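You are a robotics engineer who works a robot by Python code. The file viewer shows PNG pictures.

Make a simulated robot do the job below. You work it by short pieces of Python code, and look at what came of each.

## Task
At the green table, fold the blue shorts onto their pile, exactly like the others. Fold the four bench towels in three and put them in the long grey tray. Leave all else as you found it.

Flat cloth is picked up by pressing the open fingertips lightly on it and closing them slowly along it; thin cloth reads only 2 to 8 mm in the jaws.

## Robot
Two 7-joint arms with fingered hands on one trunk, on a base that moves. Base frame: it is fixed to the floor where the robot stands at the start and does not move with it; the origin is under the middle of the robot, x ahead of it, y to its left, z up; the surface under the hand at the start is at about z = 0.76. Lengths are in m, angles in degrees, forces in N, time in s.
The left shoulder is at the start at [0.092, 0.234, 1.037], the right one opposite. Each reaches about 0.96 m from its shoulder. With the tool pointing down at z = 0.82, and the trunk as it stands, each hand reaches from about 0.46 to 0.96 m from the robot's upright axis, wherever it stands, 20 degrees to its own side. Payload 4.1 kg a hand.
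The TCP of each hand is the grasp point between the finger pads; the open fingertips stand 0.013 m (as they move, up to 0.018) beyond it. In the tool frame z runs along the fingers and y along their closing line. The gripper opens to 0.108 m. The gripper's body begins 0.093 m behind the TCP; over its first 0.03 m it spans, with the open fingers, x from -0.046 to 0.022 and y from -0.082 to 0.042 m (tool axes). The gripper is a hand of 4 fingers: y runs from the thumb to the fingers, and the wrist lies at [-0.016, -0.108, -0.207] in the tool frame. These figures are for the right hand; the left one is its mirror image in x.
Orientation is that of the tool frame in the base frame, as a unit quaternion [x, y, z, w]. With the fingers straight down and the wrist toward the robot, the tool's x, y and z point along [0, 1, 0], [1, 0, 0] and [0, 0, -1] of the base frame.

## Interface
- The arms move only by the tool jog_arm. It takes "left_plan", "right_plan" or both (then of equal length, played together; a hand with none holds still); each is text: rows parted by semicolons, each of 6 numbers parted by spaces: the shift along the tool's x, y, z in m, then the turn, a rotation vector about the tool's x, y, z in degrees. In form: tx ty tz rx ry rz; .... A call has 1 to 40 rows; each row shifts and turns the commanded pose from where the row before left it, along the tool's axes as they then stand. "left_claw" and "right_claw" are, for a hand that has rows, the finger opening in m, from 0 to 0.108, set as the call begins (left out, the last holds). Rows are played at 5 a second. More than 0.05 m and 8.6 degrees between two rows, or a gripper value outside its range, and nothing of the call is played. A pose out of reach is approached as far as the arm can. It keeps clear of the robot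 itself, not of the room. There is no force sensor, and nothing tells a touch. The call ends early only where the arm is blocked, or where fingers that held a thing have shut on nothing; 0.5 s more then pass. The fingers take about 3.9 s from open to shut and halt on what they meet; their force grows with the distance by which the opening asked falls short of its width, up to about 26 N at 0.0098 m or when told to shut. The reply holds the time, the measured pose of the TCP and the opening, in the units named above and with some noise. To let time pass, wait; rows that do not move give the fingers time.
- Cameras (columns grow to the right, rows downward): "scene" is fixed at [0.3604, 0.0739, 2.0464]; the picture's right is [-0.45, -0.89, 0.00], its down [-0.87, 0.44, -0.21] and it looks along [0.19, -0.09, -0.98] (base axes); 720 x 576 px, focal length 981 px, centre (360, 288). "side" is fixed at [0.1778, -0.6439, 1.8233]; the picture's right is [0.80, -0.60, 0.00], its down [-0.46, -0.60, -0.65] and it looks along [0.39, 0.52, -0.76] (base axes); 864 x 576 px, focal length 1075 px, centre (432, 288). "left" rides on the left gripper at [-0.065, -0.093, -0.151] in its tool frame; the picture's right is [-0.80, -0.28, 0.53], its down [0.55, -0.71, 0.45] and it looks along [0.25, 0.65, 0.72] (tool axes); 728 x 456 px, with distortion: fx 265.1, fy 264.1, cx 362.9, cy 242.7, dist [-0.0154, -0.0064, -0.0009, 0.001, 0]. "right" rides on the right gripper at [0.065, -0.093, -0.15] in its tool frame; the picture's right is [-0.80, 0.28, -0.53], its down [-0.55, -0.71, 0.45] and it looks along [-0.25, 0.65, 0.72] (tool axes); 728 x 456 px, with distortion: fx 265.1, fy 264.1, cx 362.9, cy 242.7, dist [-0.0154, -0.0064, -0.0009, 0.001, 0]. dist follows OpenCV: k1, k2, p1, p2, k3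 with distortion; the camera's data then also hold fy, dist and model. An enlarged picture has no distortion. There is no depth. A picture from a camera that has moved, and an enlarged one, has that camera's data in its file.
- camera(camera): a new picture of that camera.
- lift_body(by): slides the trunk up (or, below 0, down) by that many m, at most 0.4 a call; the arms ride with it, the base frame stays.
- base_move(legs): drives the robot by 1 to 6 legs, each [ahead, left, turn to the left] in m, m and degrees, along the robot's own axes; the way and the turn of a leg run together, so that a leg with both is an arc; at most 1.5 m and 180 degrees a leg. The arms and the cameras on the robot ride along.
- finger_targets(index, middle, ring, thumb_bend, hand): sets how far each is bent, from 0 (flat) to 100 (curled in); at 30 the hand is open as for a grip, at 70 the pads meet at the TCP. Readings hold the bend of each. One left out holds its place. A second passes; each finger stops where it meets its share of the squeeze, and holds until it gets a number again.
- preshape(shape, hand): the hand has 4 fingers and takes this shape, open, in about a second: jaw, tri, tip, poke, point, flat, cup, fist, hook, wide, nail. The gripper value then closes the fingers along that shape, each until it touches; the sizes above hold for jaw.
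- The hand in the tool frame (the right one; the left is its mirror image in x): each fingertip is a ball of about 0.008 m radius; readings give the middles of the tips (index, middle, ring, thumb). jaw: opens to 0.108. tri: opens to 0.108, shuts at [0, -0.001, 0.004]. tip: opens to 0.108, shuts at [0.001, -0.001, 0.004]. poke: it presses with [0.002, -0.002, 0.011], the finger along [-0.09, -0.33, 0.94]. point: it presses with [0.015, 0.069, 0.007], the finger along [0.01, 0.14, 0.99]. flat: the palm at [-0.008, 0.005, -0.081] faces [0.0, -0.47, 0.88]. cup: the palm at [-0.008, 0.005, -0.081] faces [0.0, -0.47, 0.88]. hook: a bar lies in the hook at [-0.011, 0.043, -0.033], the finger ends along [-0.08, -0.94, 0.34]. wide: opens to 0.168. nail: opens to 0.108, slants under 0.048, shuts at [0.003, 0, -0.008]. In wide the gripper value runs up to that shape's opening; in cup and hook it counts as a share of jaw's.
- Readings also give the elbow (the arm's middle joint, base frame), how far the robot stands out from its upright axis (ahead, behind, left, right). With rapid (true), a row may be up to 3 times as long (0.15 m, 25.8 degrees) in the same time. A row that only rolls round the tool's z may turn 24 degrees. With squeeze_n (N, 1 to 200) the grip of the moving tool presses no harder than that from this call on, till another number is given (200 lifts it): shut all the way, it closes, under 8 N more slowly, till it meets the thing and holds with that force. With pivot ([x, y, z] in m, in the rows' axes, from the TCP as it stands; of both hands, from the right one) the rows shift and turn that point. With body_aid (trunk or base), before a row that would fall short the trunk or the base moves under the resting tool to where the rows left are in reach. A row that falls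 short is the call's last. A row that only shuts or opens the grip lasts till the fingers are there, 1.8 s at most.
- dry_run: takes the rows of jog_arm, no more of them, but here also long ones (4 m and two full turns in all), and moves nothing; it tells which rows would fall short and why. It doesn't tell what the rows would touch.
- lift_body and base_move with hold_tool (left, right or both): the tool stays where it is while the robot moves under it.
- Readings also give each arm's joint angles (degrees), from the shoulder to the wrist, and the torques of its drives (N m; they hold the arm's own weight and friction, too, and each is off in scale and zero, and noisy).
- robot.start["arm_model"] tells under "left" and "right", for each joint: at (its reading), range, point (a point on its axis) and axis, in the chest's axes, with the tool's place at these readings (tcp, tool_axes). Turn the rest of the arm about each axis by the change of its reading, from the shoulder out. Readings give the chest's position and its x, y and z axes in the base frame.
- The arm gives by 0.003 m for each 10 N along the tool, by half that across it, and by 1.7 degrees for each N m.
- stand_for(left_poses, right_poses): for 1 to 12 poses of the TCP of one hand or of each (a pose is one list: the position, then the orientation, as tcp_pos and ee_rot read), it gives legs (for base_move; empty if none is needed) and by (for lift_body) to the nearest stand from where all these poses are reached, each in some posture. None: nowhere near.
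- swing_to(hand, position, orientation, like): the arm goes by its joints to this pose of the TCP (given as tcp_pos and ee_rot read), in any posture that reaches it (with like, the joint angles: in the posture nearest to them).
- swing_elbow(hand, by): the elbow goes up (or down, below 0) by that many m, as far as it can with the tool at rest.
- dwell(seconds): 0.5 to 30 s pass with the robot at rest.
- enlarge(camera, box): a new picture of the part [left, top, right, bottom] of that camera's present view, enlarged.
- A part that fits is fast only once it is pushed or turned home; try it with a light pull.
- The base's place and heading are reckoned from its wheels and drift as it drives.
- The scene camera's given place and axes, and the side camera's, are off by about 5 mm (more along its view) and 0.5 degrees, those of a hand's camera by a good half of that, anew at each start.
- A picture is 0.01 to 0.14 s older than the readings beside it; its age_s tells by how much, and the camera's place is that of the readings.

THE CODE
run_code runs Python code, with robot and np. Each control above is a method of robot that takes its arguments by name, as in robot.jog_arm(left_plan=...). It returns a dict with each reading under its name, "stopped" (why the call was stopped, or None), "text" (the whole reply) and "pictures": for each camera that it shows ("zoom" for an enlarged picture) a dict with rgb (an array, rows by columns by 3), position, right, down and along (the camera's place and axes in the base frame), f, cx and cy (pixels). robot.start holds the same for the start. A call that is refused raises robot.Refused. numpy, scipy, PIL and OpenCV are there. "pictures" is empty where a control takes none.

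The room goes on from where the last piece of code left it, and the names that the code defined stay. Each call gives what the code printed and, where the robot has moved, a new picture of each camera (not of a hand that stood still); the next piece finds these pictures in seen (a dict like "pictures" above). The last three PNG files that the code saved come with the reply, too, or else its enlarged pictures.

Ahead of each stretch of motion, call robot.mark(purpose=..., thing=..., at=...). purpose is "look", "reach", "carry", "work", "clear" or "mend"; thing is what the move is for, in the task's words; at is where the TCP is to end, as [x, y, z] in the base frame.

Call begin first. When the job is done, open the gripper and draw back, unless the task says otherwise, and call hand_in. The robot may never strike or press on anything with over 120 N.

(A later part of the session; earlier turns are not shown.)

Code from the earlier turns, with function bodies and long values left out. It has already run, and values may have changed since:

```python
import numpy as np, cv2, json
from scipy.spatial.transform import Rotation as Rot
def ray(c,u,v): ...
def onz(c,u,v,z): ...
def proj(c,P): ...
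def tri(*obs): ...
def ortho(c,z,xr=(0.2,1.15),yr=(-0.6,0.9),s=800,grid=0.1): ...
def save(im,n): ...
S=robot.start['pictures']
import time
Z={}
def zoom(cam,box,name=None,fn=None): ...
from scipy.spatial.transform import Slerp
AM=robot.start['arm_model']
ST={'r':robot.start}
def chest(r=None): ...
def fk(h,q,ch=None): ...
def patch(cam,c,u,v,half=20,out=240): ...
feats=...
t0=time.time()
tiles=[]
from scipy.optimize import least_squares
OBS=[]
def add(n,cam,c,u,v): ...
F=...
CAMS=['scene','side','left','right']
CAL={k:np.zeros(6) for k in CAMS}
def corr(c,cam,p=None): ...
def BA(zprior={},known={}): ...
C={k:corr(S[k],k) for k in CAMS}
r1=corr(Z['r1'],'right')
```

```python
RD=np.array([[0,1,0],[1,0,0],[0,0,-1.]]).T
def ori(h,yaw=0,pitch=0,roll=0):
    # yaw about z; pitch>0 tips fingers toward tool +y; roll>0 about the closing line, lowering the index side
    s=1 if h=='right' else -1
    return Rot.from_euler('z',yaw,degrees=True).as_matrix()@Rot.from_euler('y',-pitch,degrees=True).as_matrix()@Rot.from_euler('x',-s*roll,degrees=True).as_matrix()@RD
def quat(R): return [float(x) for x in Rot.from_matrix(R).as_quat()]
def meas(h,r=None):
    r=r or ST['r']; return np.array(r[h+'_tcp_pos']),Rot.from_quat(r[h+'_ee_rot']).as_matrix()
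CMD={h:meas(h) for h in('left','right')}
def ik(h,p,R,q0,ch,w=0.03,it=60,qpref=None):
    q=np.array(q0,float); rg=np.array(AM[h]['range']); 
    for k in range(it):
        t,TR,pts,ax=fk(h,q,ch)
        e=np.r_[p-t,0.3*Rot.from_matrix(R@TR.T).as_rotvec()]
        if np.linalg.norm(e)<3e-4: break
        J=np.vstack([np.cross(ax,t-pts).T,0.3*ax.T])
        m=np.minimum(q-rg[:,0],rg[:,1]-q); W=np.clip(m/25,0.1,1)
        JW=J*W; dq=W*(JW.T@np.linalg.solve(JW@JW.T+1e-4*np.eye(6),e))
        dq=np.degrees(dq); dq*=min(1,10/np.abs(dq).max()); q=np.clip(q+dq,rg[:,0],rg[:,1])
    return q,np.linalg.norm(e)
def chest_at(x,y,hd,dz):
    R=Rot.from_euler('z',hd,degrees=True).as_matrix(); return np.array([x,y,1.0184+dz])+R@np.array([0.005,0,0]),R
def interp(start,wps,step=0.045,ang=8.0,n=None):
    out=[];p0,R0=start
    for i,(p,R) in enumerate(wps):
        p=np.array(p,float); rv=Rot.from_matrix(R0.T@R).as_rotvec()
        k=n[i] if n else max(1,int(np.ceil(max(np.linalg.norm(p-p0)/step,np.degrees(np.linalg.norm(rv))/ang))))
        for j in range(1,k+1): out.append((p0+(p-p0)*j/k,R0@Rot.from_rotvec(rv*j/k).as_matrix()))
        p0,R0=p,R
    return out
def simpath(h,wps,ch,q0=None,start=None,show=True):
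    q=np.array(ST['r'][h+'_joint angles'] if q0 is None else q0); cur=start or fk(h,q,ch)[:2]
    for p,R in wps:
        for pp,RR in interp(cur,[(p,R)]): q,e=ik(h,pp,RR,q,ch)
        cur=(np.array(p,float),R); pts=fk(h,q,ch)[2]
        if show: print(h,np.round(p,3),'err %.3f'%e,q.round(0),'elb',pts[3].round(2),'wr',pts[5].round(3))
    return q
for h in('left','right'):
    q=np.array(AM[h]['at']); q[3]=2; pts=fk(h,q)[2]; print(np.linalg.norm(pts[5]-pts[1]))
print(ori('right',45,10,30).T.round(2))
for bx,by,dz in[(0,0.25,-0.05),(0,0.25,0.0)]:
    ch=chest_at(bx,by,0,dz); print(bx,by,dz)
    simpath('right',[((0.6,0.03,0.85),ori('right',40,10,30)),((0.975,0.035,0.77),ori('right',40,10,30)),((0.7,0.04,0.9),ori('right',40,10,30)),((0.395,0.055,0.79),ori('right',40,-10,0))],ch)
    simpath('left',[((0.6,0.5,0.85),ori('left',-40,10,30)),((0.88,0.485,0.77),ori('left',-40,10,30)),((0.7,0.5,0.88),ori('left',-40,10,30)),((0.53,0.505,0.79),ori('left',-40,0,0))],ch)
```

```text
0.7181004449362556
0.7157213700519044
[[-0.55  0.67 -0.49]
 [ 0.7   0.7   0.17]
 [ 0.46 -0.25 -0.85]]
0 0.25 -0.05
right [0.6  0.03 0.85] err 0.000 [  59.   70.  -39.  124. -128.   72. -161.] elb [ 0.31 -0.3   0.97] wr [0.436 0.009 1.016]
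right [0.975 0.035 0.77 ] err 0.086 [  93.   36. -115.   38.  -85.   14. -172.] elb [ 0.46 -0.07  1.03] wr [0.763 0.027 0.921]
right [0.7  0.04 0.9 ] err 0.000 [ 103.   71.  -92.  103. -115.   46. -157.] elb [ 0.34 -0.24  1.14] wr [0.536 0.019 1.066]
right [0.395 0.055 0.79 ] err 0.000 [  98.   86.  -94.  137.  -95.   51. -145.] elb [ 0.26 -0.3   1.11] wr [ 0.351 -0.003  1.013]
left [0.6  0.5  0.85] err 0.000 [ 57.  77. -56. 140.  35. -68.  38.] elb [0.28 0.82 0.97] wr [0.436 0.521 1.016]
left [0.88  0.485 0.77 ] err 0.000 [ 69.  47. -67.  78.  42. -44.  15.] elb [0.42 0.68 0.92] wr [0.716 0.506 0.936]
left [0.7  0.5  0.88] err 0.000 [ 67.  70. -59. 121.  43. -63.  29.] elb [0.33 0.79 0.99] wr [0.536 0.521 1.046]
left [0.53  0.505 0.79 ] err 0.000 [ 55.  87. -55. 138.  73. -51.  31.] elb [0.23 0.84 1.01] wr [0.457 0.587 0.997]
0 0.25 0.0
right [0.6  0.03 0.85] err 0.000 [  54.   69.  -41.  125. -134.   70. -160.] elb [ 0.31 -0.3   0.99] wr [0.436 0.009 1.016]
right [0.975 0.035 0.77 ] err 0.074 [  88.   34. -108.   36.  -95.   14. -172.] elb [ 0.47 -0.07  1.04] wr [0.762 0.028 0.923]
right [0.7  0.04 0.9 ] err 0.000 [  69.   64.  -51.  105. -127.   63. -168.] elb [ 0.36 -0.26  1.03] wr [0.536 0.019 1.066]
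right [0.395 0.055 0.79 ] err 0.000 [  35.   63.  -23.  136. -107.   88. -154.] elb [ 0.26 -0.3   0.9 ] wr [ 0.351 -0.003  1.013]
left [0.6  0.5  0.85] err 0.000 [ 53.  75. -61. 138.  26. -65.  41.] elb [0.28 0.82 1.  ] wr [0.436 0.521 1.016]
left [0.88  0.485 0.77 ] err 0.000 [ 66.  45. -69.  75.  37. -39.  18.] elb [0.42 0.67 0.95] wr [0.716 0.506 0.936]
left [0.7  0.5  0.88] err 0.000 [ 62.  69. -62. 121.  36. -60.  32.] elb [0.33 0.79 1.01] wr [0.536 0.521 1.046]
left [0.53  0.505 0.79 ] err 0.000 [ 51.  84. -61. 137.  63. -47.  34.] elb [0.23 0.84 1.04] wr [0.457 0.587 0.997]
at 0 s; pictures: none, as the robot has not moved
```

```python
from scipy.interpolate import PchipInterpolator
print('leg foot',onz(C['side'],146,502,0.0),'leg top',onz(C['side'],66,312,0.70))
def upd(r):
    ST['r']=r; return r
def sync(hs=('left','right')):
    for h in hs: CMD[h]=meas(h)
def status(hs=('left','right')):
    r=ST['r']
    for h in hs:
        p,R=meas(h); e=np.degrees(np.linalg.norm(Rot.from_matrix(CMD[h][1].T@R).as_rotvec()))
        print(h,p.round(4),'d',((p-CMD[h][0])*1000).round(1),'%.1fdeg'%e,'w',r[h+'_grip_width'],'q',np.round(r[h+'_joint angles']).astype(int).tolist(),'elb',r[h+'_elbow'])
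    print('t',r['clock'],'base',r['robot x, y, heading'],'chest',r['chest position'],'stopped',r['stopped'])
def plan(paths,v=0.04,w=7.0,ease=True):
    hs=list(paths); n=len(paths[hs[0]]); K={}
    for h in hs:
        L=[CMD[h]]
        for p,R in paths[h]: L.append((L[-1][0] if p is None else np.array(p,float),L[-1][1] if R is None else R))
        K[h]=L
    vs=v if hasattr(v,'__len__') else [v]*n
    T=[0]
    for i in range(n):
        T.append(T[-1]+max(0.3,max(max(np.linalg.norm(K[h][i+1][0]-K[h][i][0])/vs[i],np.degrees(np.linalg.norm(Rot.from_matrix(K[h][i][1].T@K[h][i+1][1]).as_rotvec()))/w) for h in hs)))
    T=np.array(T); N=max(1,int(np.ceil(T[-1]))+(1 if ease and T[-1]>2 else 0))
    while True:
        wt=np.ones(N)
        if ease and N>3: wt[0]=wt[-1]=0.5
        ts=np.clip(np.cumsum(wt)/wt.sum()*T[-1],0,T[-1]); out={};ok=True
        for h in hs:
            P=PchipInterpolator(T,np.array([k[0] for k in K[h]]))(ts); Rs=Slerp(T,Rot.from_matrix([k[1] for k in K[h]]))(ts).as_matrix()
            out[h]=list(zip(P,Rs)); rw=rows(CMD[h],out[h])
            if np.linalg.norm(rw[:,:3],axis=1).max()>0.0495 or np.linalg.norm(rw[:,3:],axis=1).max()>8.5: ok=False
        if ok: return out
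        N+=1
def rows(start,poses):
    p0,R0=start;o=[]
    for p,R in poses:
        o.append(np.r_[R0.T@(p-p0),np.degrees(Rot.from_matrix(R0.T@R).as_rotvec())]);p0,R0=p,R
    return np.array(o)
def txt(rw): return '; '.join(' '.join('%.5f'%x for x in r) for r in rw)
def go(left=None,right=None,v=0.04,w=7.0,lc=None,rc=None,dry=False,hold=0,quiet=False,ease=True,**kw):
    paths={h:p for h,p in(('left',left),('right',right)) if p is not None}
    P=plan(paths,v,w,ease)
    for h in P: P[h]+= [P[h][-1]]*hold
    N=len(next(iter(P.values())))
    if dry:
        k=int(np.ceil(N/40)); a={h+'_plan':txt(rows(CMD[h],P[h][::-1][::k][::-1])) for h in P}
        r=robot.dry_run(**a); print(N,'rows',r['text'][:900]); return r
    for i in range(0,N,40):
        a={h+'_plan':txt(rows(CMD[h],P[h][i:i+40])) for h in P}
        if lc is not None and 'left' in P: a['left_claw']=lc
        if rc is not None and 'right' in P: a['right_claw']=rc
        r=upd(robot.jog_arm(**a,**kw))
        for h in P: CMD[h]=P[h][i:i+40][-1]
        off=max(np.linalg.norm(meas(h)[0]-CMD[h][0]) for h in P)
        if r['stopped'] or off>0.012:
            print('!! STOP',r['text']); status(tuple(P)); sync(tuple(P)); raise RuntimeError('stopped')
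    if not quiet: status(tuple(P))
    return r
def pic(cam): return corr(robot.camera(camera=cam)['pictures'][cam],cam)
go(left=[((0.60,0.16,1.08),ori('left',0,3)),((0.62,0.26,1.24),ori('left',0,8)),((0.68,0.32,1.30),ori('left',0,10))],dry=True)
ch=chest()
for q0 in([40,70,-40,120,60,-70,20],):
    q,e=ik('right',np.array([0.52,-0.22,0.92]),ori('right',30,15,20),q0,ch);print(q.round(0),e)
print(robot.stand_for(left_poses=[[0.88,0.485,0.77]+quat(ori('left',-40,10,30))],right_poses=[[0.975,0.035,0.77]+quat(ori('right',40,10,30))])['text'])
```

```text
leg foot [ 3.79244029e-01  4.85398750e-01 -2.22044605e-16] leg top [0.35026591 0.37505388 0.7       ]
12 rows every row is in reach
left fingertips at the last pose, as now bent (base frame): [[0.739, 0.312, 1.308], [0.74, 0.331, 1.308], [0.74, 0.349, 1.312], [0.619, 0.328, 1.288]]
[  37.   33.  -14.  144.   30. -115.   20.] 0.04976562071739681
legs: [[0.225, 0.0, 0.0]]
by: 0.0
at 0 s; pictures: scene, side
```

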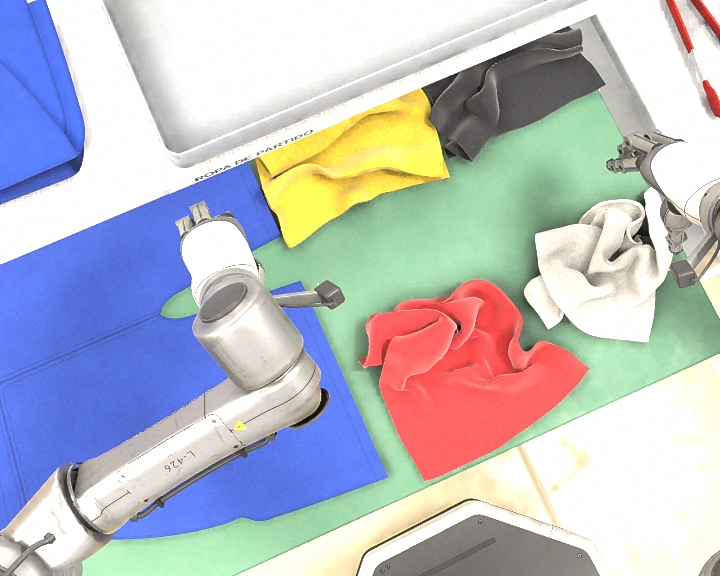

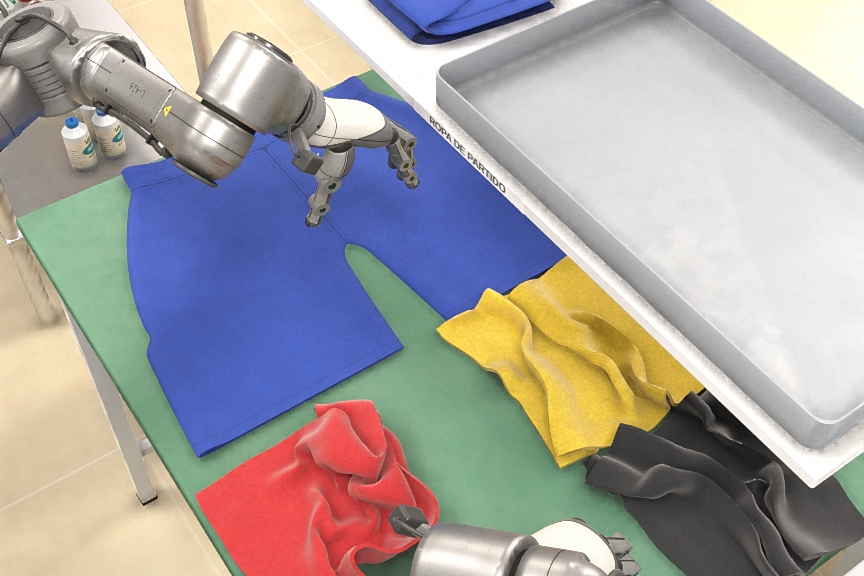

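```python
robot.mark(purpose='look',thing='pile of blue shorts',at=[0.76,0.54,1.30])
t0=time.time()
go(left=[((0.61,0.15,1.07),ori('left',0,3)),((0.62,0.25,1.23),ori('left',0,7)),((0.68,0.32,1.30),ori('left',0,10))])
print(time.time()-t0)
LK1=pic('left')
ch=chest(); qa=np.array(ST['r']['right_joint angles'])
for P in([0.58,-0.25,0.90],[0.60,-0.22,0.88]):
    q,e=ik('right',np.array(P),ori('right',30,15,20),[45,75,-55,125,45,-70,20],ch);print(q.round(0),e,fk('right',q)[2][3].round(2))
    print(np.array([fk('right',qa+(q-qa)*t)[0] for t in np.linspace(0,1,9)]).round(2).tolist())
```

```text
left [0.6793 0.321  1.3003] d [-0.7  1.   0.3] 0.2deg w 0.1077 q [108, 65, -48, 80, 77, -98, 37] elb [0.345, 0.457, 1.224]
t 3.5 base [0.0005, 0.0048, 0.3] chest [0.0035, -0.0007, 1.0191] stopped None
4.870179891586304
[ 46.  74. -42. 142.  36. -73.  46.] 9.866857528514332e-05 [ 0.26 -0.57  0.98]
[[0.51, -0.38, 0.92], [0.51, -0.25, 0.96], [0.5, -0.17, 1.05], [0.51, -0.15, 1.13], [0.55, -0.18, 1.18], [0.6, -0.22, 1.16], [0.63, -0.25, 1.09], [0.63, -0.26, 1.0], [0.58, -0.25, 0.9]]
[ 48.  66. -47. 139.  31. -76.  46.] 8.157350278125044e-05 [ 0.3  -0.55  0.95]
[[0.51, -0.38, 0.92], [0.51, -0.25, 0.96], [0.51, -0.16, 1.04], [0.53, -0.15, 1.13], [0.57, -0.17, 1.17], [0.62, -0.21, 1.15], [0.65, -0.23, 1.08], [0.64, -0.23, 0.98], [0.6, -0.22, 0.88]]
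at 4 s; pictures: scene, left, side
```

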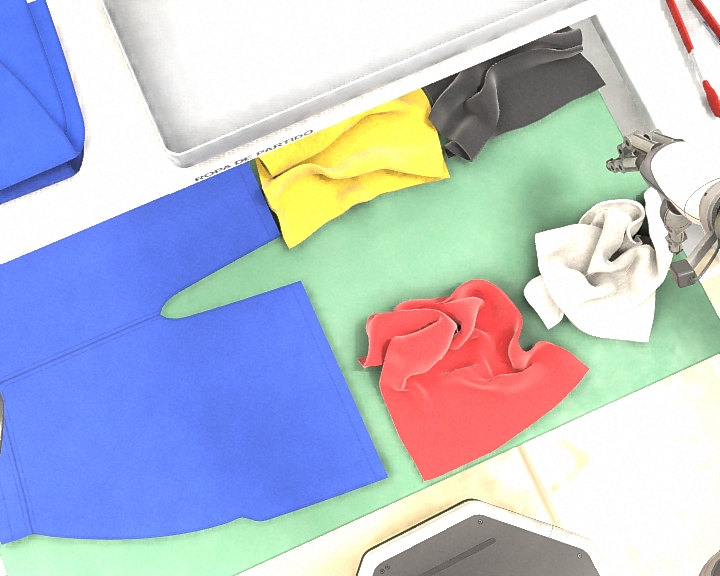

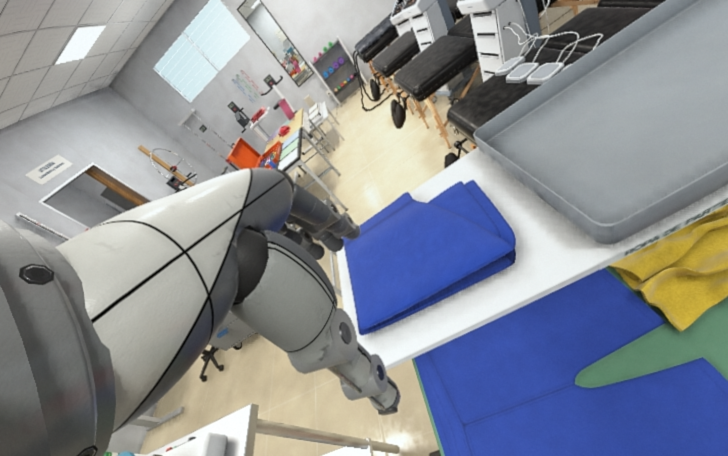

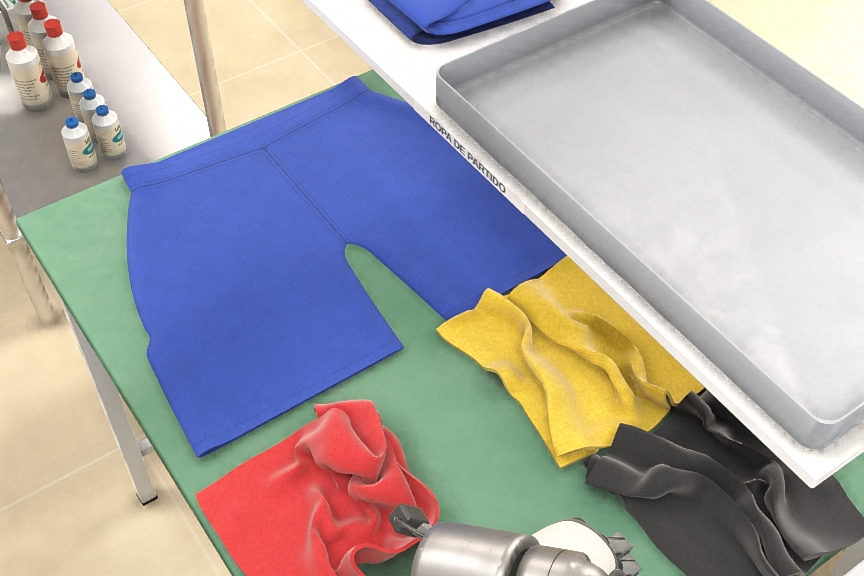

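```python
z=zoom('left',[310,150,550,350],'pile1','a.png')
zc=corr(z,'left')
save(ortho(zc,1.085,xr=(0.72,1.14),yr=(0.1,0.62),s=1500,grid=0.05),'b.png')
zoom('left',[0,330,480,456],'l2','c.png')
```

```text
at 4 s; pictures: a.png, b.png, c.png
```

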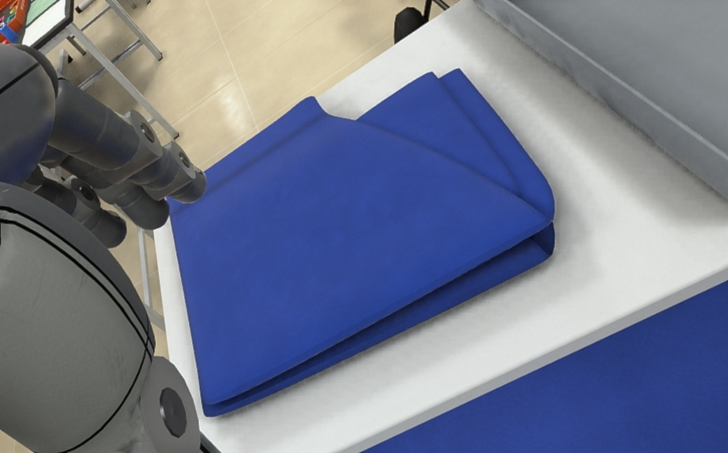

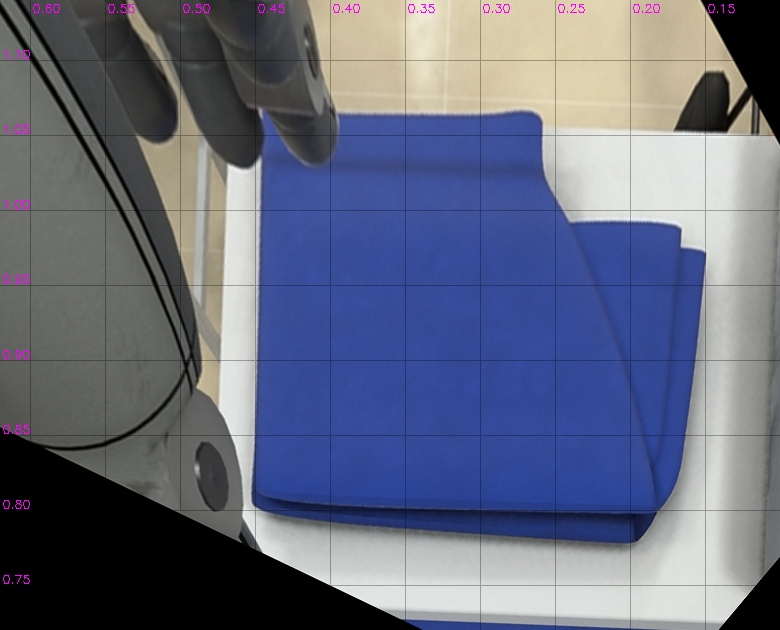

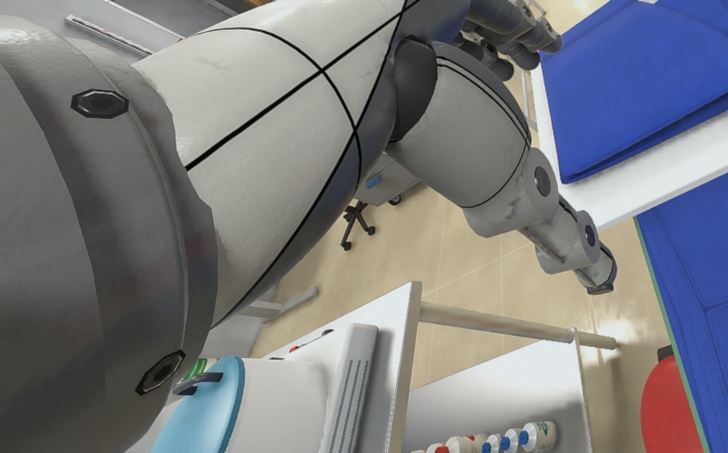

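```python
p1=corr(Z['pile1'],'left'); l2=corr(Z['l2'],'left')
zs=corr(zoom('side',[360,0,560,70]),'side'); zt=corr(zoom('scene',[0,0,130,215]),'scene')
print('upper front right corner',tri((p1,553,220),(zs,288,125),(zt,212,408)))
print('lower front right corner',tri((p1,552,254),(zs,226,172),(zt,203,465)))
print('upper hem corner',tri((p1,459,68),(zt,122,0)))
print('2nd hem corner',tri((p1,432,72),(zs,685,0)))
print('lower hem corner on z1.055',onz(zs,842,34,1.055))
for n,uv,z in[('waist R',(313,96),1.10),('front L',(203,404),1.09),('front L low',(205,415),1.06),('shelf FL',(225,470),1.05)]: print(n,onz(p1,*uv,z).round(3))
print('trolley foot',onz(l2,617,343,0).round(3),'near foot',onz(C['side'],48,322,0).round(3))
f=onz(l2,617,343,0); o,d=ray(l2,420,312); t=np.linalg.norm((f-o)[:2])/np.linalg.norm(d[:2]); print('post top',(o+t*d).round(3))
o,d=ray(l2,420,282); t=np.linalg.norm((f-o)[:2])/np.linalg.norm(d[:2]); print('top corner',(o+t*d).round(3))
print('tray far-left top',onz(LK1,474,135,1.10).round(3),'side',onz(C['side'],655,-3,1.10).round(3),'near-left top',onz(LK1,608,226,1.10).round(3))
print('tray corner',tri((C['scene'],178,153),(C['side'],439,74),(LK1,608,226)))
sc=pic('scene');sd=pic('side')
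a=ortho(sc,0.762,xr=(0.3,1.08),yr=(-0.1,0.6),s=900,grid=0.05);b=ortho(sd,0.762,xr=(0.3,1.08),yr=(-0.1,0.6),s=900,grid=0.05)
save(np.hstack([a,b]),'a.png')
```

```text
upper front right corner (array([0.8077, 0.1797, 1.0756]), [0.0012, 0.0003, 0.0014])
lower front right corner (array([0.7961, 0.1925, 1.0587]), [0.0017, 0.0009, 0.0021])
upper hem corner (array([0.989 , 0.1451, 1.0706]), [0.0001, 0.0001])
2nd hem corner (array([0.9498, 0.1687, 1.0871]), [0.0221, 0.0221])
lower hem corner on z1.055 [0.97625782 0.14403612 1.055     ]
waist R [1.04  0.259 1.1  ]
front L [0.811 0.449 1.09 ]
front L low [0.822 0.466 1.06 ]
shelf FL [0.779 0.464 1.05 ]
trolley foot [ 0.878  0.982 -0.   ] near foot [0.414 1.007 0.   ]
post top [0.87  0.986 0.85 ]
top corner [0.916 0.964 0.875]
tray far-left top [1.071 0.086 1.1  ] side [1.038 0.045 1.1  ] near-left top [0.751 0.095 1.1  ]
tray corner (array([0.7562, 0.0892, 1.0908]), [0.0016, 0.0007, 0.0011])
at 4 s; pictures: a.png
```

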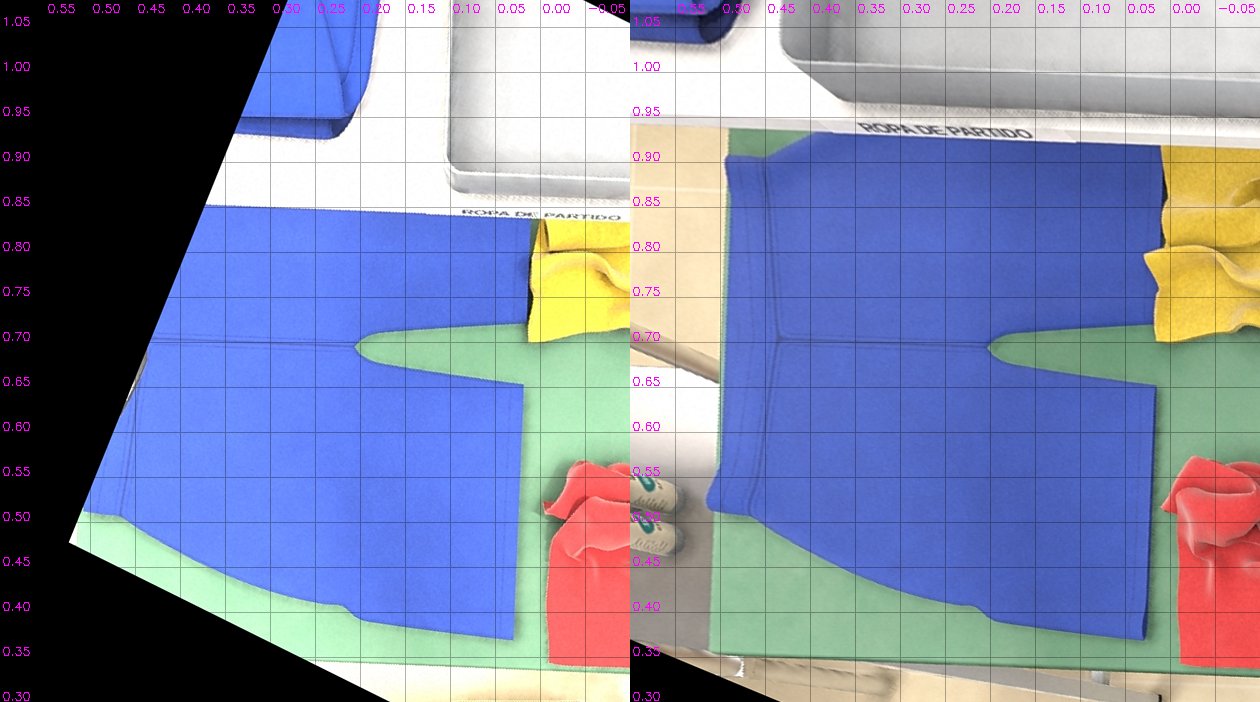

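```python
def handpts(h,p,R):
    s=1 if h=='right' else -1
    L=np.array([[.025,.078,.012],[-.045,.078,.012],[.025,.078,-.05],[-.05,.078,-.05],[.01,-.07,.012],[-.02,-.07,.012],[.025,.042,-.11],[-.05,.042,-.11],[.08,-.11,-.15],[.08,-.08,-.14]])*[s,1,1]
    return p+L@R.T
for P,o in(([0.56,-0.33,0.88],(20,12,10)),([0.55,-0.36,0.88],(20,10,10)),([0.55,-0.30,0.87],(20,8,10))):
    q,e=ik('right',np.array(P),ori('right',*o),[45,75,-55,125,45,-70,20],ch);print(q.round(0),e,fk('right',q)[2][3].round(2))
    for t in np.linspace(0,1,9):
        p,R,_,_=fk('right',qa+(q-qa)*t);H=handpts('right',p,R);i=H[:,0].argmax();print('  ',p.round(2),H[i].round(2),H[:,2].min().round(2))
```

```text
[ 34.  90. -35. 140.  45. -58.  52.] 0.0001463263759160323 [ 0.18 -0.61  1.04]
   [ 0.51 -0.38  0.92] [ 0.59 -0.43  0.91] 0.91
   [ 0.5  -0.26  0.96] [ 0.58 -0.29  1.  ] 0.91
   [ 0.5  -0.19  1.03] [ 0.58 -0.19  1.01] 0.96
   [ 0.52 -0.18  1.11] [ 0.58 -0.17  1.07] 1.01
   [ 0.56 -0.21  1.15] [ 0.6  -0.18  1.09] 1.05
   [ 0.6  -0.26  1.13] [ 0.63 -0.2   1.08] 1.05
   [ 0.62 -0.3   1.07] [ 0.66 -0.23  1.11] 1.0
   [ 0.61 -0.32  0.97] [ 0.68 -0.3   1.02] 0.93
   [ 0.56 -0.33  0.88] [ 0.65 -0.35  0.89] 0.85
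[ 31.  96. -35. 139.  50. -51.  50.] 0.00013215620870531754 [ 0.15 -0.61  1.07]
   [ 0.51 -0.38  0.92] [ 0.59 -0.43  0.91] 0.91
   [ 0.5  -0.27  0.96] [ 0.58 -0.29  1.  ] 0.91
   [ 0.49 -0.2   1.03] [ 0.57 -0.2   1.01] 0.95
   [ 0.51 -0.19  1.1 ] [ 0.58 -0.18  1.05] 1.0
   [ 0.56 -0.22  1.14] [ 0.6  -0.19  1.08] 1.05
   [ 0.6  -0.27  1.13] [ 0.62 -0.21  1.07] 1.05
   [ 0.62 -0.32  1.06] [ 0.65 -0.24  1.1 ] 1.01
   [ 0.6  -0.35  0.97] [ 0.68 -0.32  1.01] 0.93
   [ 0.55 -0.36  0.88] [ 0.64 -0.38  0.89] 0.85
[ 39.  83. -38. 142.  47. -68.  52.] 3.539426932553085e-05 [ 0.21 -0.6   1.01]
   [ 0.51 -0.38  0.92] [ 0.59 -0.43  0.91] 0.91
   [ 0.5  -0.25  0.96] [ 0.58 -0.28  1.01] 0.92
   [ 0.5  -0.18  1.05] [ 0.58 -0.17  1.03] 0.97
   [ 0.52 -0.17  1.13] [ 0.59 -0.15  1.09] 1.03
   [ 0.56 -0.2   1.17] [ 0.61 -0.16  1.11] 1.07
   [ 0.61 -0.25  1.15] [ 0.64 -0.19  1.1 ] 1.05
   [ 0.63 -0.29  1.07] [ 0.66 -0.22  1.12] 1.0
   [ 0.61 -0.3   0.96] [ 0.68 -0.28  1.01] 0.93
   [ 0.55 -0.3   0.87] [ 0.64 -0.32  0.88] 0.85
at 4 s; pictures: none, as the robot has not moved
```

```python
robot.mark(purpose='reach',thing='blue shorts, far hem corner',at=[0.975,0.035,0.77])
P=np.array([0.55,-0.34,0.885]);R=ori('right',20,10,10)
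q,e=ik('right',P,R,[34,90,-35,140,45,-58,52],chest())
r=upd(robot.swing_to(hand='right',position=P.tolist(),orientation=quat(R),like=[float(x) for x in q]))
CMD['right']=(P,R);status()
r=upd(robot.base_move(legs=[[0.08,0.215,0]]));print(r['text'][-400:]);sync();status()
LK2=pic('left')
```

```text
left [0.6789 0.3213 1.3006] d [-1.1  1.3  0.6] 0.1deg w 0.1077 q [108, 65, -48, 80, 78, -99, 37] elb [0.345, 0.457, 1.224]
right [ 0.5505 -0.3398  0.8852] d [0.5 0.2 0.2] 0.2deg w 0.1079 q [34, 93, -34, 141, 50, -57, 51] elb [0.165, -0.612, 1.058]
t 7.8 base [0.0005, 0.0048, 0.3] chest [0.0035, -0.0005, 1.0186] stopped None
33.9, 93.3, -34.1, 141.1, 49.7, -57.2, 51.1]
right_joint torques: [8.88, 11.35, 6.08, -0.85, -1.68, 0.54, 0.11]
right_elbow: [0.244, -0.393, 1.059]
trunk travel left (down, up): [-0.526, 0.414]
robot x, y, heading: [0.0814, 0.2215, -0.1]
stands out: [0.75, 0.29, 0.54, 0.69]
chest position: [0.0834, 0.2172, 1.0186]
chest axes: [[1.0, -0.0016, -0.0025], [0.0016, 1.0, 0.0021], [0.0025, -0.0021, 1.0]]
left [0.7582 0.5369 1.3026] d [0. 0. 0.] 0.0deg w 0.1077 q [108, 65, -48, 80, 78, -99, 37] elb [0.426, 0.676, 1.225]
right [ 0.6295 -0.123   0.8853] d [0. 0. 0.] 0.0deg w 0.1079 q [34, 93, -34, 141, 50, -57, 51] elb [0.244, -0.393, 1.059]
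t 9.7 base [0.0814, 0.2215, -0.1] chest [0.0834, 0.2172, 1.0186] stopped None
at 10 s; pictures: scene, right, left, side
```

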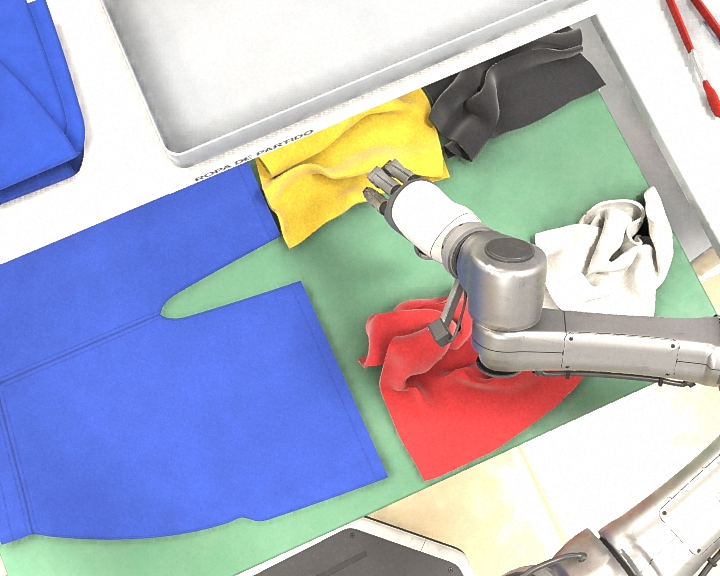

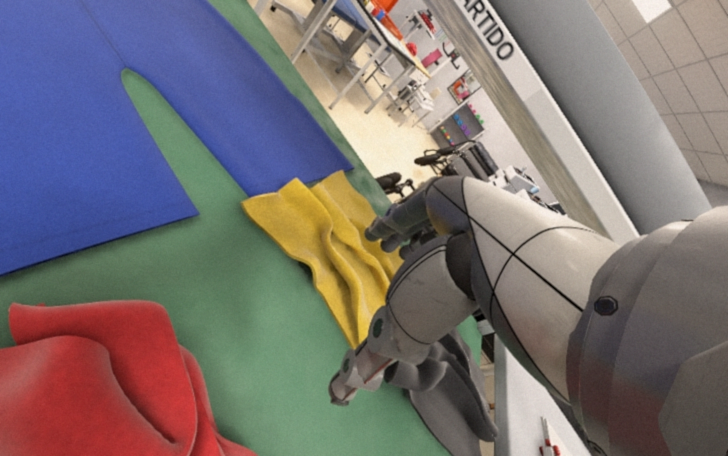

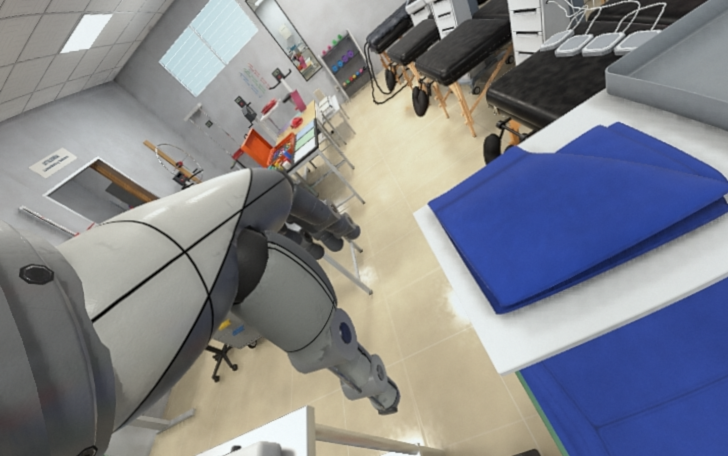

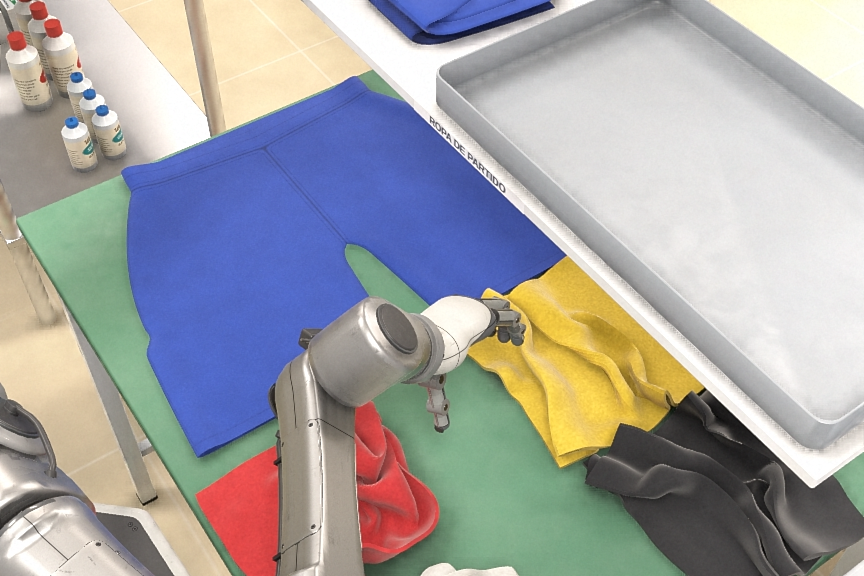

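```python
zoom('left',[400,90,728,380],'pile2','a.png')
zoom('right',[90,30,390,250],'r2','b.png')
RK=pic('right')
p2=corr(Z['pile2'],'left'); r2=corr(Z['r2'],'right')
print(proj(r2,np.array([[0.6542,0.0183,0.7576],[0.6987,0.0113,0.7687]])))
print(proj(p2,np.array([[0.8077,0.1797,1.0756],[0.989,0.1451,1.0706]])))
```

```text
[[299.66595629 391.43887309]
 [383.84901133 367.23691875]]
[[637.50939508 147.52317937]
 [440.26796848  55.67158575]]
at 10 s; pictures: a.png, b.png
```

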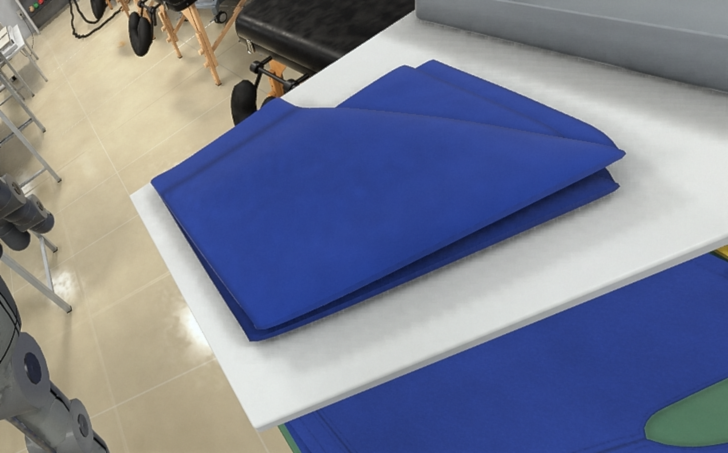

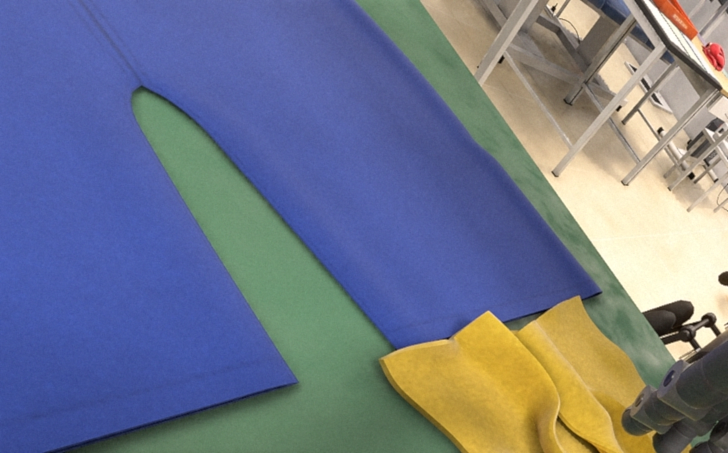

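```python
OFF={'R':np.eye(3),'t':np.zeros(3)}
def W(c,off=None):
    off=off or OFF; d=dict(c); d['position']=off['R']@np.array(c['position'])+off['t']
    for k in('right','down','along'): d[k]=off['R']@np.array(c[k])
    return d
def mkoff(x):
    b=np.r_[ST['r']['robot x, y, heading'][:2],0]; R=Rot.from_euler('z',x[2]).as_matrix()
    return {'R':R@OFF['R'],'t':R@(OFF['t']-b)+b+np.array([x[0],x[1],0])}
def fitbase(obs,apply=True,sp=0.015,sa=0.015):
    # obs: (camera with mount correction but reckoned base, u, v, world point)
    def res(x):
        o=mkoff(x); r=[]
        for c,u,v,P in obs:
            cc=W(c,o); dist=np.linalg.norm(np.array(P)-cc['position'])
            r+=list((proj(cc,np.array(P))-[u,v])/cc['f']*dist/0.0015)
        return np.r_[r,x[0]/sp,x[1]/sp,x[2]/sa]
    s=least_squares(res,np.zeros(3),x_scale=0.01); print('offset mm,deg',(s.x[:2]*1000).round(1),np.degrees(s.x[2]).round(2),'res mm',(s.fun[:-3]*1.5).round(1))
    if apply: OFF.update(mkoff(s.x)); sync()
def meas(h,r=None):
    r=r or ST['r']; return OFF['R']@np.array(r[h+'_tcp_pos'])+OFF['t'],OFF['R']@Rot.from_quat(r[h+'_ee_rot']).as_matrix()
def chest(r=None):
    r=r or ST['r']; return OFF['R']@np.array(r['chest position'])+OFF['t'],OFF['R']@np.array(r['chest axes']).T
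def fix(c,cam):
    c=corr(c,cam); return W(c) if cam in('left','right') else c
def pic(cam): return fix(robot.camera(camera=cam)['pictures'][cam],cam)
def zm(cam,box,fn=None): return fix(zoom(cam,box,None,fn),cam)
fitbase([(r2,298,383,[0.6542,0.0183,0.7576]),(r2,380,358,[0.6987,0.0113,0.7687]),(p2,626,153,[0.8077,0.1797,1.0756]),(p2,434,60,[0.989,0.1451,1.0706]),(p2,620,187,[0.7961,0.1925,1.0587])])
p2w=W(p2);r2w=W(r2)
print('waist R',tri((p1,313,96),(p2w,272,97)))
print('waist R base',tri((p1,327,113),(p2w,297,106)))
print('2nd hem',tri((p1,432,72),(p2w,404,65)))
print('front L up',tri((p1,204,403),(p2w,256,327)))
print('front L low',tri((p1,204,416),(p2w,251,341)))
print('waist L',onz(p2w,151,180,1.09),onz(p2w,151,180,1.08))
print('shelf FL',onz(p2w,257,428,1.05),'BL',onz(p2w,131,195,1.05))
print('far hem corner',tri((r2w,601,293),(corr(Z['l0'],'left'),266,96)))
print('crotch',onz(r2w,139,88,0.76),'far waist',onz(C['side'],356,76,0.762))
PILE=(p1,p2w)
save(np.hstack([ortho(p2w,1.085,xr=(0.72,1.14),yr=(0.1,0.55),s=1300,grid=0.05),ortho(r2w,0.76,xr=(0.65,1.07),yr=(-0.1,0.35),s=1300,grid=0.05)]),'a.png')
```

```text
offset mm,deg [-0.5 -2.7] -0.25 res mm [-1.5 -0.2 -0.2  0.7  0.7 -1.  -1.6 -0.5 -0.  -0.3]
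waist R (array([1.0897, 0.2591, 1.0688]), [0.0026, 0.0026])
waist R base (array([1.0419, 0.2572, 1.0745]), [0.0015, 0.0015])
2nd hem (array([1.0025, 0.1631, 1.0734]), [0.0005, 0.0005])
front L up (array([0.8191, 0.4527, 1.081 ]), [0.0015, 0.0015])
front L low (array([0.8176, 0.4629, 1.0673]), [0.0006, 0.0006])
waist L [1.06843745 0.44758359 1.09      ] [1.08093182 0.44703763 1.08      ]
shelf FL [0.75871045 0.49991523 1.05      ] BL [1.11601057 0.48292647 1.05      ]
far hem corner (array([1.0082, 0.0046, 0.7614]), [0.0013, 0.0013])
crotch [0.69320627 0.2028274  0.76      ] far waist [0.90764506 0.4926223  0.762     ]
at 10 s; pictures: a.png
```

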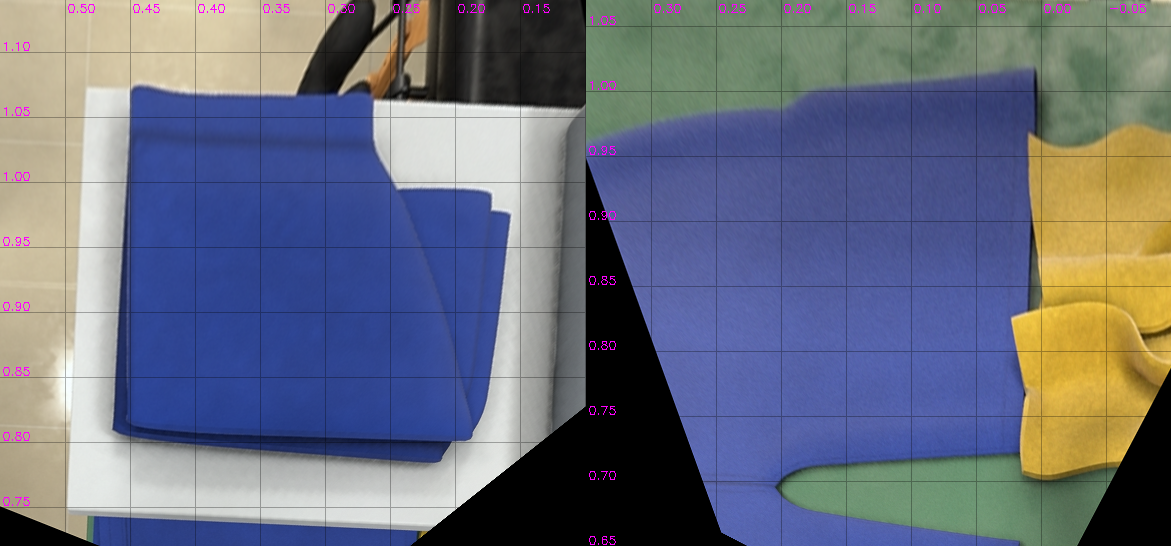

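```python
def boost(im,g=0.6):
    return (255*(im/255.)**g).astype(np.uint8)
a=zm('left',[410,110,570,240]);b=zm('left',[560,100,728,240]);c=zm('left',[450,230,600,330])
save(boost(a['rgb']),'a.png');save(boost(b['rgb']),'b.png');save(boost(c['rgb']),'c.png')
```

```text
at 10 s; pictures: a.png, b.png, c.png
```

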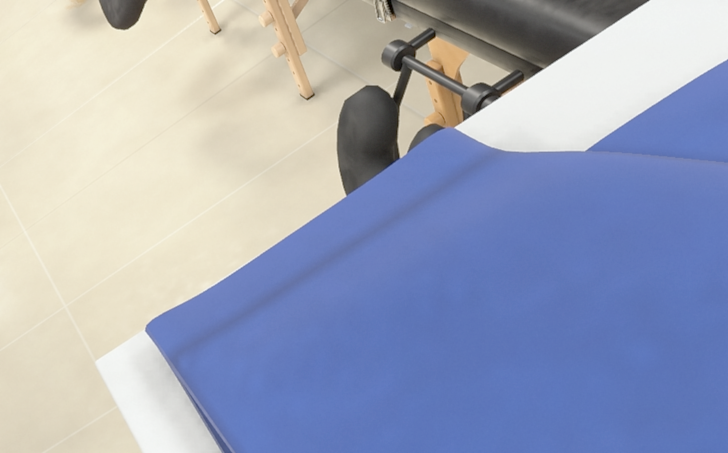

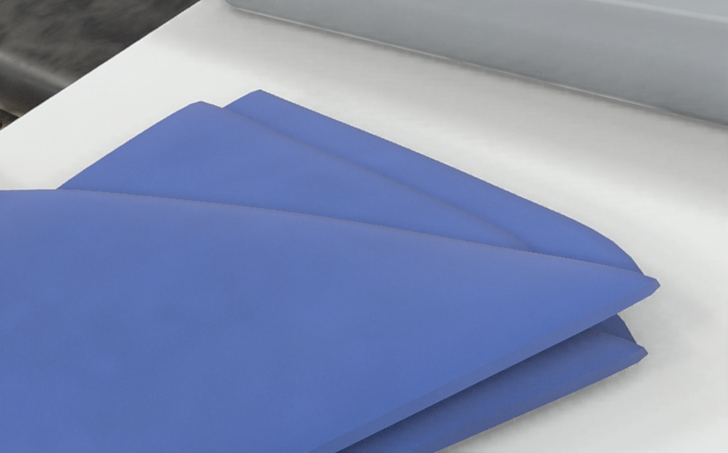

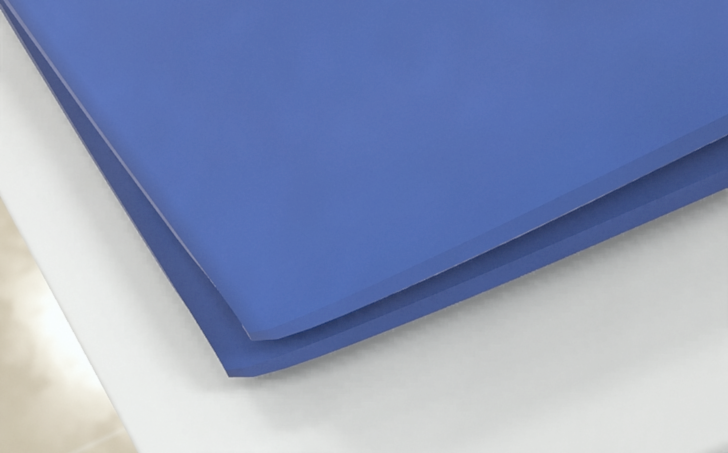

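```python
TZ=0.758
def tips(h,p,R,w):
    s=1 if h=='right' else -1; a=w/2+0.008; f=w/0.108; b=0.006*4*f*(1-f)
    L=np.array([[0.009,a,0.004+b],[-0.01,a,0.004+b],[-0.028,a,b],[0.001-0.008*f,-a,0.003-0.001*f+b]])*[s,1,1]
    return np.array(p)+L@R.T
def rtips(h):
    p,R=meas(h); return p+np.array(ST['r'][h+'_fingertips'])@R.T
def boxd(P,lo,hi,yaw=-2.0,c=(0.74,0.08)):
    Rz=Rot.from_euler('z',-yaw,degrees=True).as_matrix(); Q=(P-np.r_[c,0])@Rz.T+np.r_[c,0]
    return np.linalg.norm(np.maximum(np.maximum(np.array(lo)-Q,Q-np.array(hi)),0),axis=1)
def spheres(h,q,ch):
    p,R,pts,ax=fk(h,q,ch); s=1 if h=='left' else -1; y=s*ax[5]
    Sp=[(pts[5]-0.01*y,0.055),(pts[5]+0.05*y,0.05),(pts[5]+0.09*y,0.05),(pts[6],0.045),(pts[3],0.075)]
    for t in np.linspace(0.1,0.9,6): Sp.append((pts[3]*(1-t)+(pts[5]+0.085*y)*t,0.045))
    for x in handpts(h,p,R): Sp.append((x,0.0))
    return np.array([a for a,b in Sp]),np.array([b for a,b in Sp])
def clear(h,q,ch):
    P,r=spheres(h,q,ch)
    d=np.minimum.reduce([boxd(P,[0.738,-0.475,1.028],[1.10,0.50,1.052]),boxd(P,[0.748,-0.46,1.05],[1.08,0.10,1.097]),boxd(P,[0.79,0.45,0.995],[1.1,0.50,1.03]),boxd(P,[0.79,-0.475,0.995],[1.1,-0.43,1.03])])-r
    return round(float(d.min()),3),int(d.argmin())
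def sim(h,wps,ch=None,q0=None,start=None):
    ch=ch or chest(); q=np.array(ST['r'][h+'_joint angles'] if q0 is None else q0,float); cur=start or (CMD[h] if q0 is None else fk(h,q,ch)[:2])
    for p,R in wps:
        p=cur[0] if p is None else np.array(p,float); R=cur[1] if R is None else R; cl=(9,0);em=0
        for pp,RR in interp(cur,[(p,R)],0.02,5): q,e=ik(h,pp,RR,q,ch); cl=min(cl,clear(h,q,ch)); em=max(em,e)
        cur=(p,R); pts=fk(h,q,ch)[2]
        print(h,p.round(3),'err %.3f'%em,q.round(0),'elb',pts[3].round(2),'wr',pts[5].round(3),'clr',cl)
    return q
RR=ori('right',32,8,30); RL=ori('left',-38,8,28)
gR=np.array([0.982,0.036,0.775]); gL=np.array([0.882,0.468,0.775])
for w in(0.045,0.02,0.0): print(w,'\n',tips('right',gR,RR,w).round(4),'\n',tips('left',gL,RL,w).round(4))
qr=sim('right',[((0.66,-0.04,0.90),None),((0.70,0.03,0.88),RR)])
ql=sim('left',[((0.65,0.55,1.16),ori('left',-10,10,8)),((0.65,0.52,1.0),ori('left',-25,8,18)),((0.69,0.48,0.89),RL)])
cp,cR=chest(); ch2=(cp-[0,0,0.07],cR)
sim('right',[(gR+[0,0,0.015],RR),(gR,RR)],ch2,qr); sim('left',[(gL+[0,0,0.015],RL),(gL,RL)],ch2,ql)
```

```text
0.045 
 [[1.0076 0.0554 0.7664]
 [1.0152 0.0408 0.7758]
 [1.021  0.0283 0.7881]
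 [0.9604 0.0152 0.7647]] 
 [[0.9052 0.4457 0.7665]
 [0.9145 0.4597 0.7753]
 [0.9218 0.4717 0.7872]
 [0.8626 0.4908 0.7645]]
0.02 
 [[0.9963 0.0496 0.7665]
 [1.0039 0.035  0.7759]
 [1.0096 0.0225 0.7883]
 [0.9694 0.0239 0.7672]] 
 [[0.8946 0.4526 0.7667]
 [0.9039 0.4666 0.7755]
 [0.9112 0.4787 0.7874]
 [0.8707 0.4812 0.7671]]
0.0 
 [[0.9866 0.0457 0.7682]
 [0.9942 0.031  0.7776]
 [0.9999 0.0186 0.79  ]
 [0.976  0.0315 0.7708]] 
 [[0.8854 0.4577 0.7684]
 [0.8947 0.4717 0.7773]
 [0.902  0.4837 0.7891]
 [0.8764 0.473  0.7708]]
right [ 0.66 -0.04  0.9 ] err 0.000 [ 51.  74. -43. 139.  47. -76.  54.] elb [ 0.35 -0.36  1.  ] wr [ 0.519 -0.069  1.085] clr (0.043, 18)
right [0.7  0.03 0.88] err 0.000 [ 62.  59. -60. 134.  31. -87.  44.] elb [ 0.44 -0.28  0.98] wr [0.54  0.035 1.05 ] clr (0.032, 18)
left [0.65 0.55 1.16] err 0.000 [ 85.  87. -39. 121.  85. -89.  44.] elb [0.32 0.78 1.15] wr [0.507 0.562 1.345] clr (0.111, 11)
left [0.65 0.52 1.  ] err 0.000 [ 66.  89. -44. 138.  66. -73.  42.] elb [0.31 0.8  1.1 ] wr [0.507 0.533 1.185] clr (0.034, 11)
left [0.69 0.48 0.89] err 0.000 [ 56.  77. -55. 137.  39. -67.  37.] elb [0.36 0.79 1.02] wr [0.534 0.497 1.063] clr (0.013, 14)
right [0.982 0.036 0.79 ] err 0.000 [ 76.  36. -66.  68.  40. -55.  19.] elb [ 0.53 -0.14  0.92] wr [0.822 0.041 0.96 ] clr (-0.001, 0)
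right [0.982 0.036 0.775] err 0.000 [ 75.  35. -66.  67.  39. -54.  19.] elb [ 0.53 -0.14  0.91] wr [0.821 0.041 0.945] clr (0.021, 0)
left [0.882 0.468 0.79 ] err 0.000 [ 66.  57. -61.  98.  43. -56.  20.] elb [0.46 0.7  0.92] wr [0.726 0.485 0.963] clr (0.007, 0)
left [0.882 0.468 0.775] err 0.000 [ 64.  57. -61.  97.  41. -55.  20.] elb [0.46 0.7  0.91] wr [0.725 0.485 0.948] clr (0.021, 0)
at 10 s; pictures: none, as the robot has not moved
```

```python
robot.mark(purpose='reach',thing='blue shorts, far waist and hem corners',at=[0.982,0.042,0.775])
RRa=ori('right',32,20,30); RLa=ori('left',-38,20,28)
go(left=[((0.65,0.55,1.16),ori('left',-10,12,8)),((0.635,0.52,1.0),ori('left',-25,16,18)),((0.68,0.475,0.885),RLa)],
   right=[((0.645,-0.06,0.89),ori('right',24,13,17)),((0.665,0.0,0.89),ori('right',28,16,24)),((0.70,0.065,0.885),RRa)],lc=0.05,rc=0.05)
r=upd(robot.lift_body(by=-0.07)); sync(); status()
for h in('left','right'): print(h,ST['r'][h+'_fingertips'],ST['r'][h+'_bend'],clear(h,ST['r'][h+'_joint angles'],chest()))
```

```text
left [0.681  0.4773 0.8832] d [ 1.   2.3 -1.8] 0.2deg w 0.0502 q [26, 37, -10, 140, 25, -89, 3] elb [0.347, 0.667, 0.758]
right [0.7012 0.0665 0.8844] d [ 1.2  1.5 -0.6] 0.4deg w 0.0502 q [56, 53, -59, 136, 14, -89, 48] elb [0.45, -0.259, 0.928]
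t 13.5 base [0.0814, 0.2214, -0.1] chest [0.0846, 0.2193, 1.0181] stopped None
left [0.6812 0.4771 0.8143] d [0. 0. 0.] 0.0deg w 0.0502 q [26, 37, -10, 140, 25, -89, 3] elb [0.3471, 0.667, 0.689]
right [0.7014 0.0667 0.8151] d [0. 0. 0.] 0.0deg w 0.0502 q [57, 53, -59, 136, 14, -88, 49] elb [0.45, -0.259, 0.859]
t 14.9 base [0.0815, 0.2214, -0.1] chest [0.0841, 0.2193, 0.9489] stopped None
left [[-0.0085, 0.0321, 0.0044], [0.0099, 0.032, 0.0044], [0.0274, 0.0333, 0.0002], [0.0028, -0.033, 0.0029]] [52.0, 52.0, 51.0, 51.0] (0.115, 14)
right [[0.008, 0.0322, 0.0042], [-0.01, 0.0317, 0.0035], [-0.0266, 0.0332, 0.0001], [-0.0028, -0.0325, 0.0032]] [52.0, 52.0, 51.0, 51.0] (0.095, 18)
at 15 s; pictures: scene, right, left, side
```

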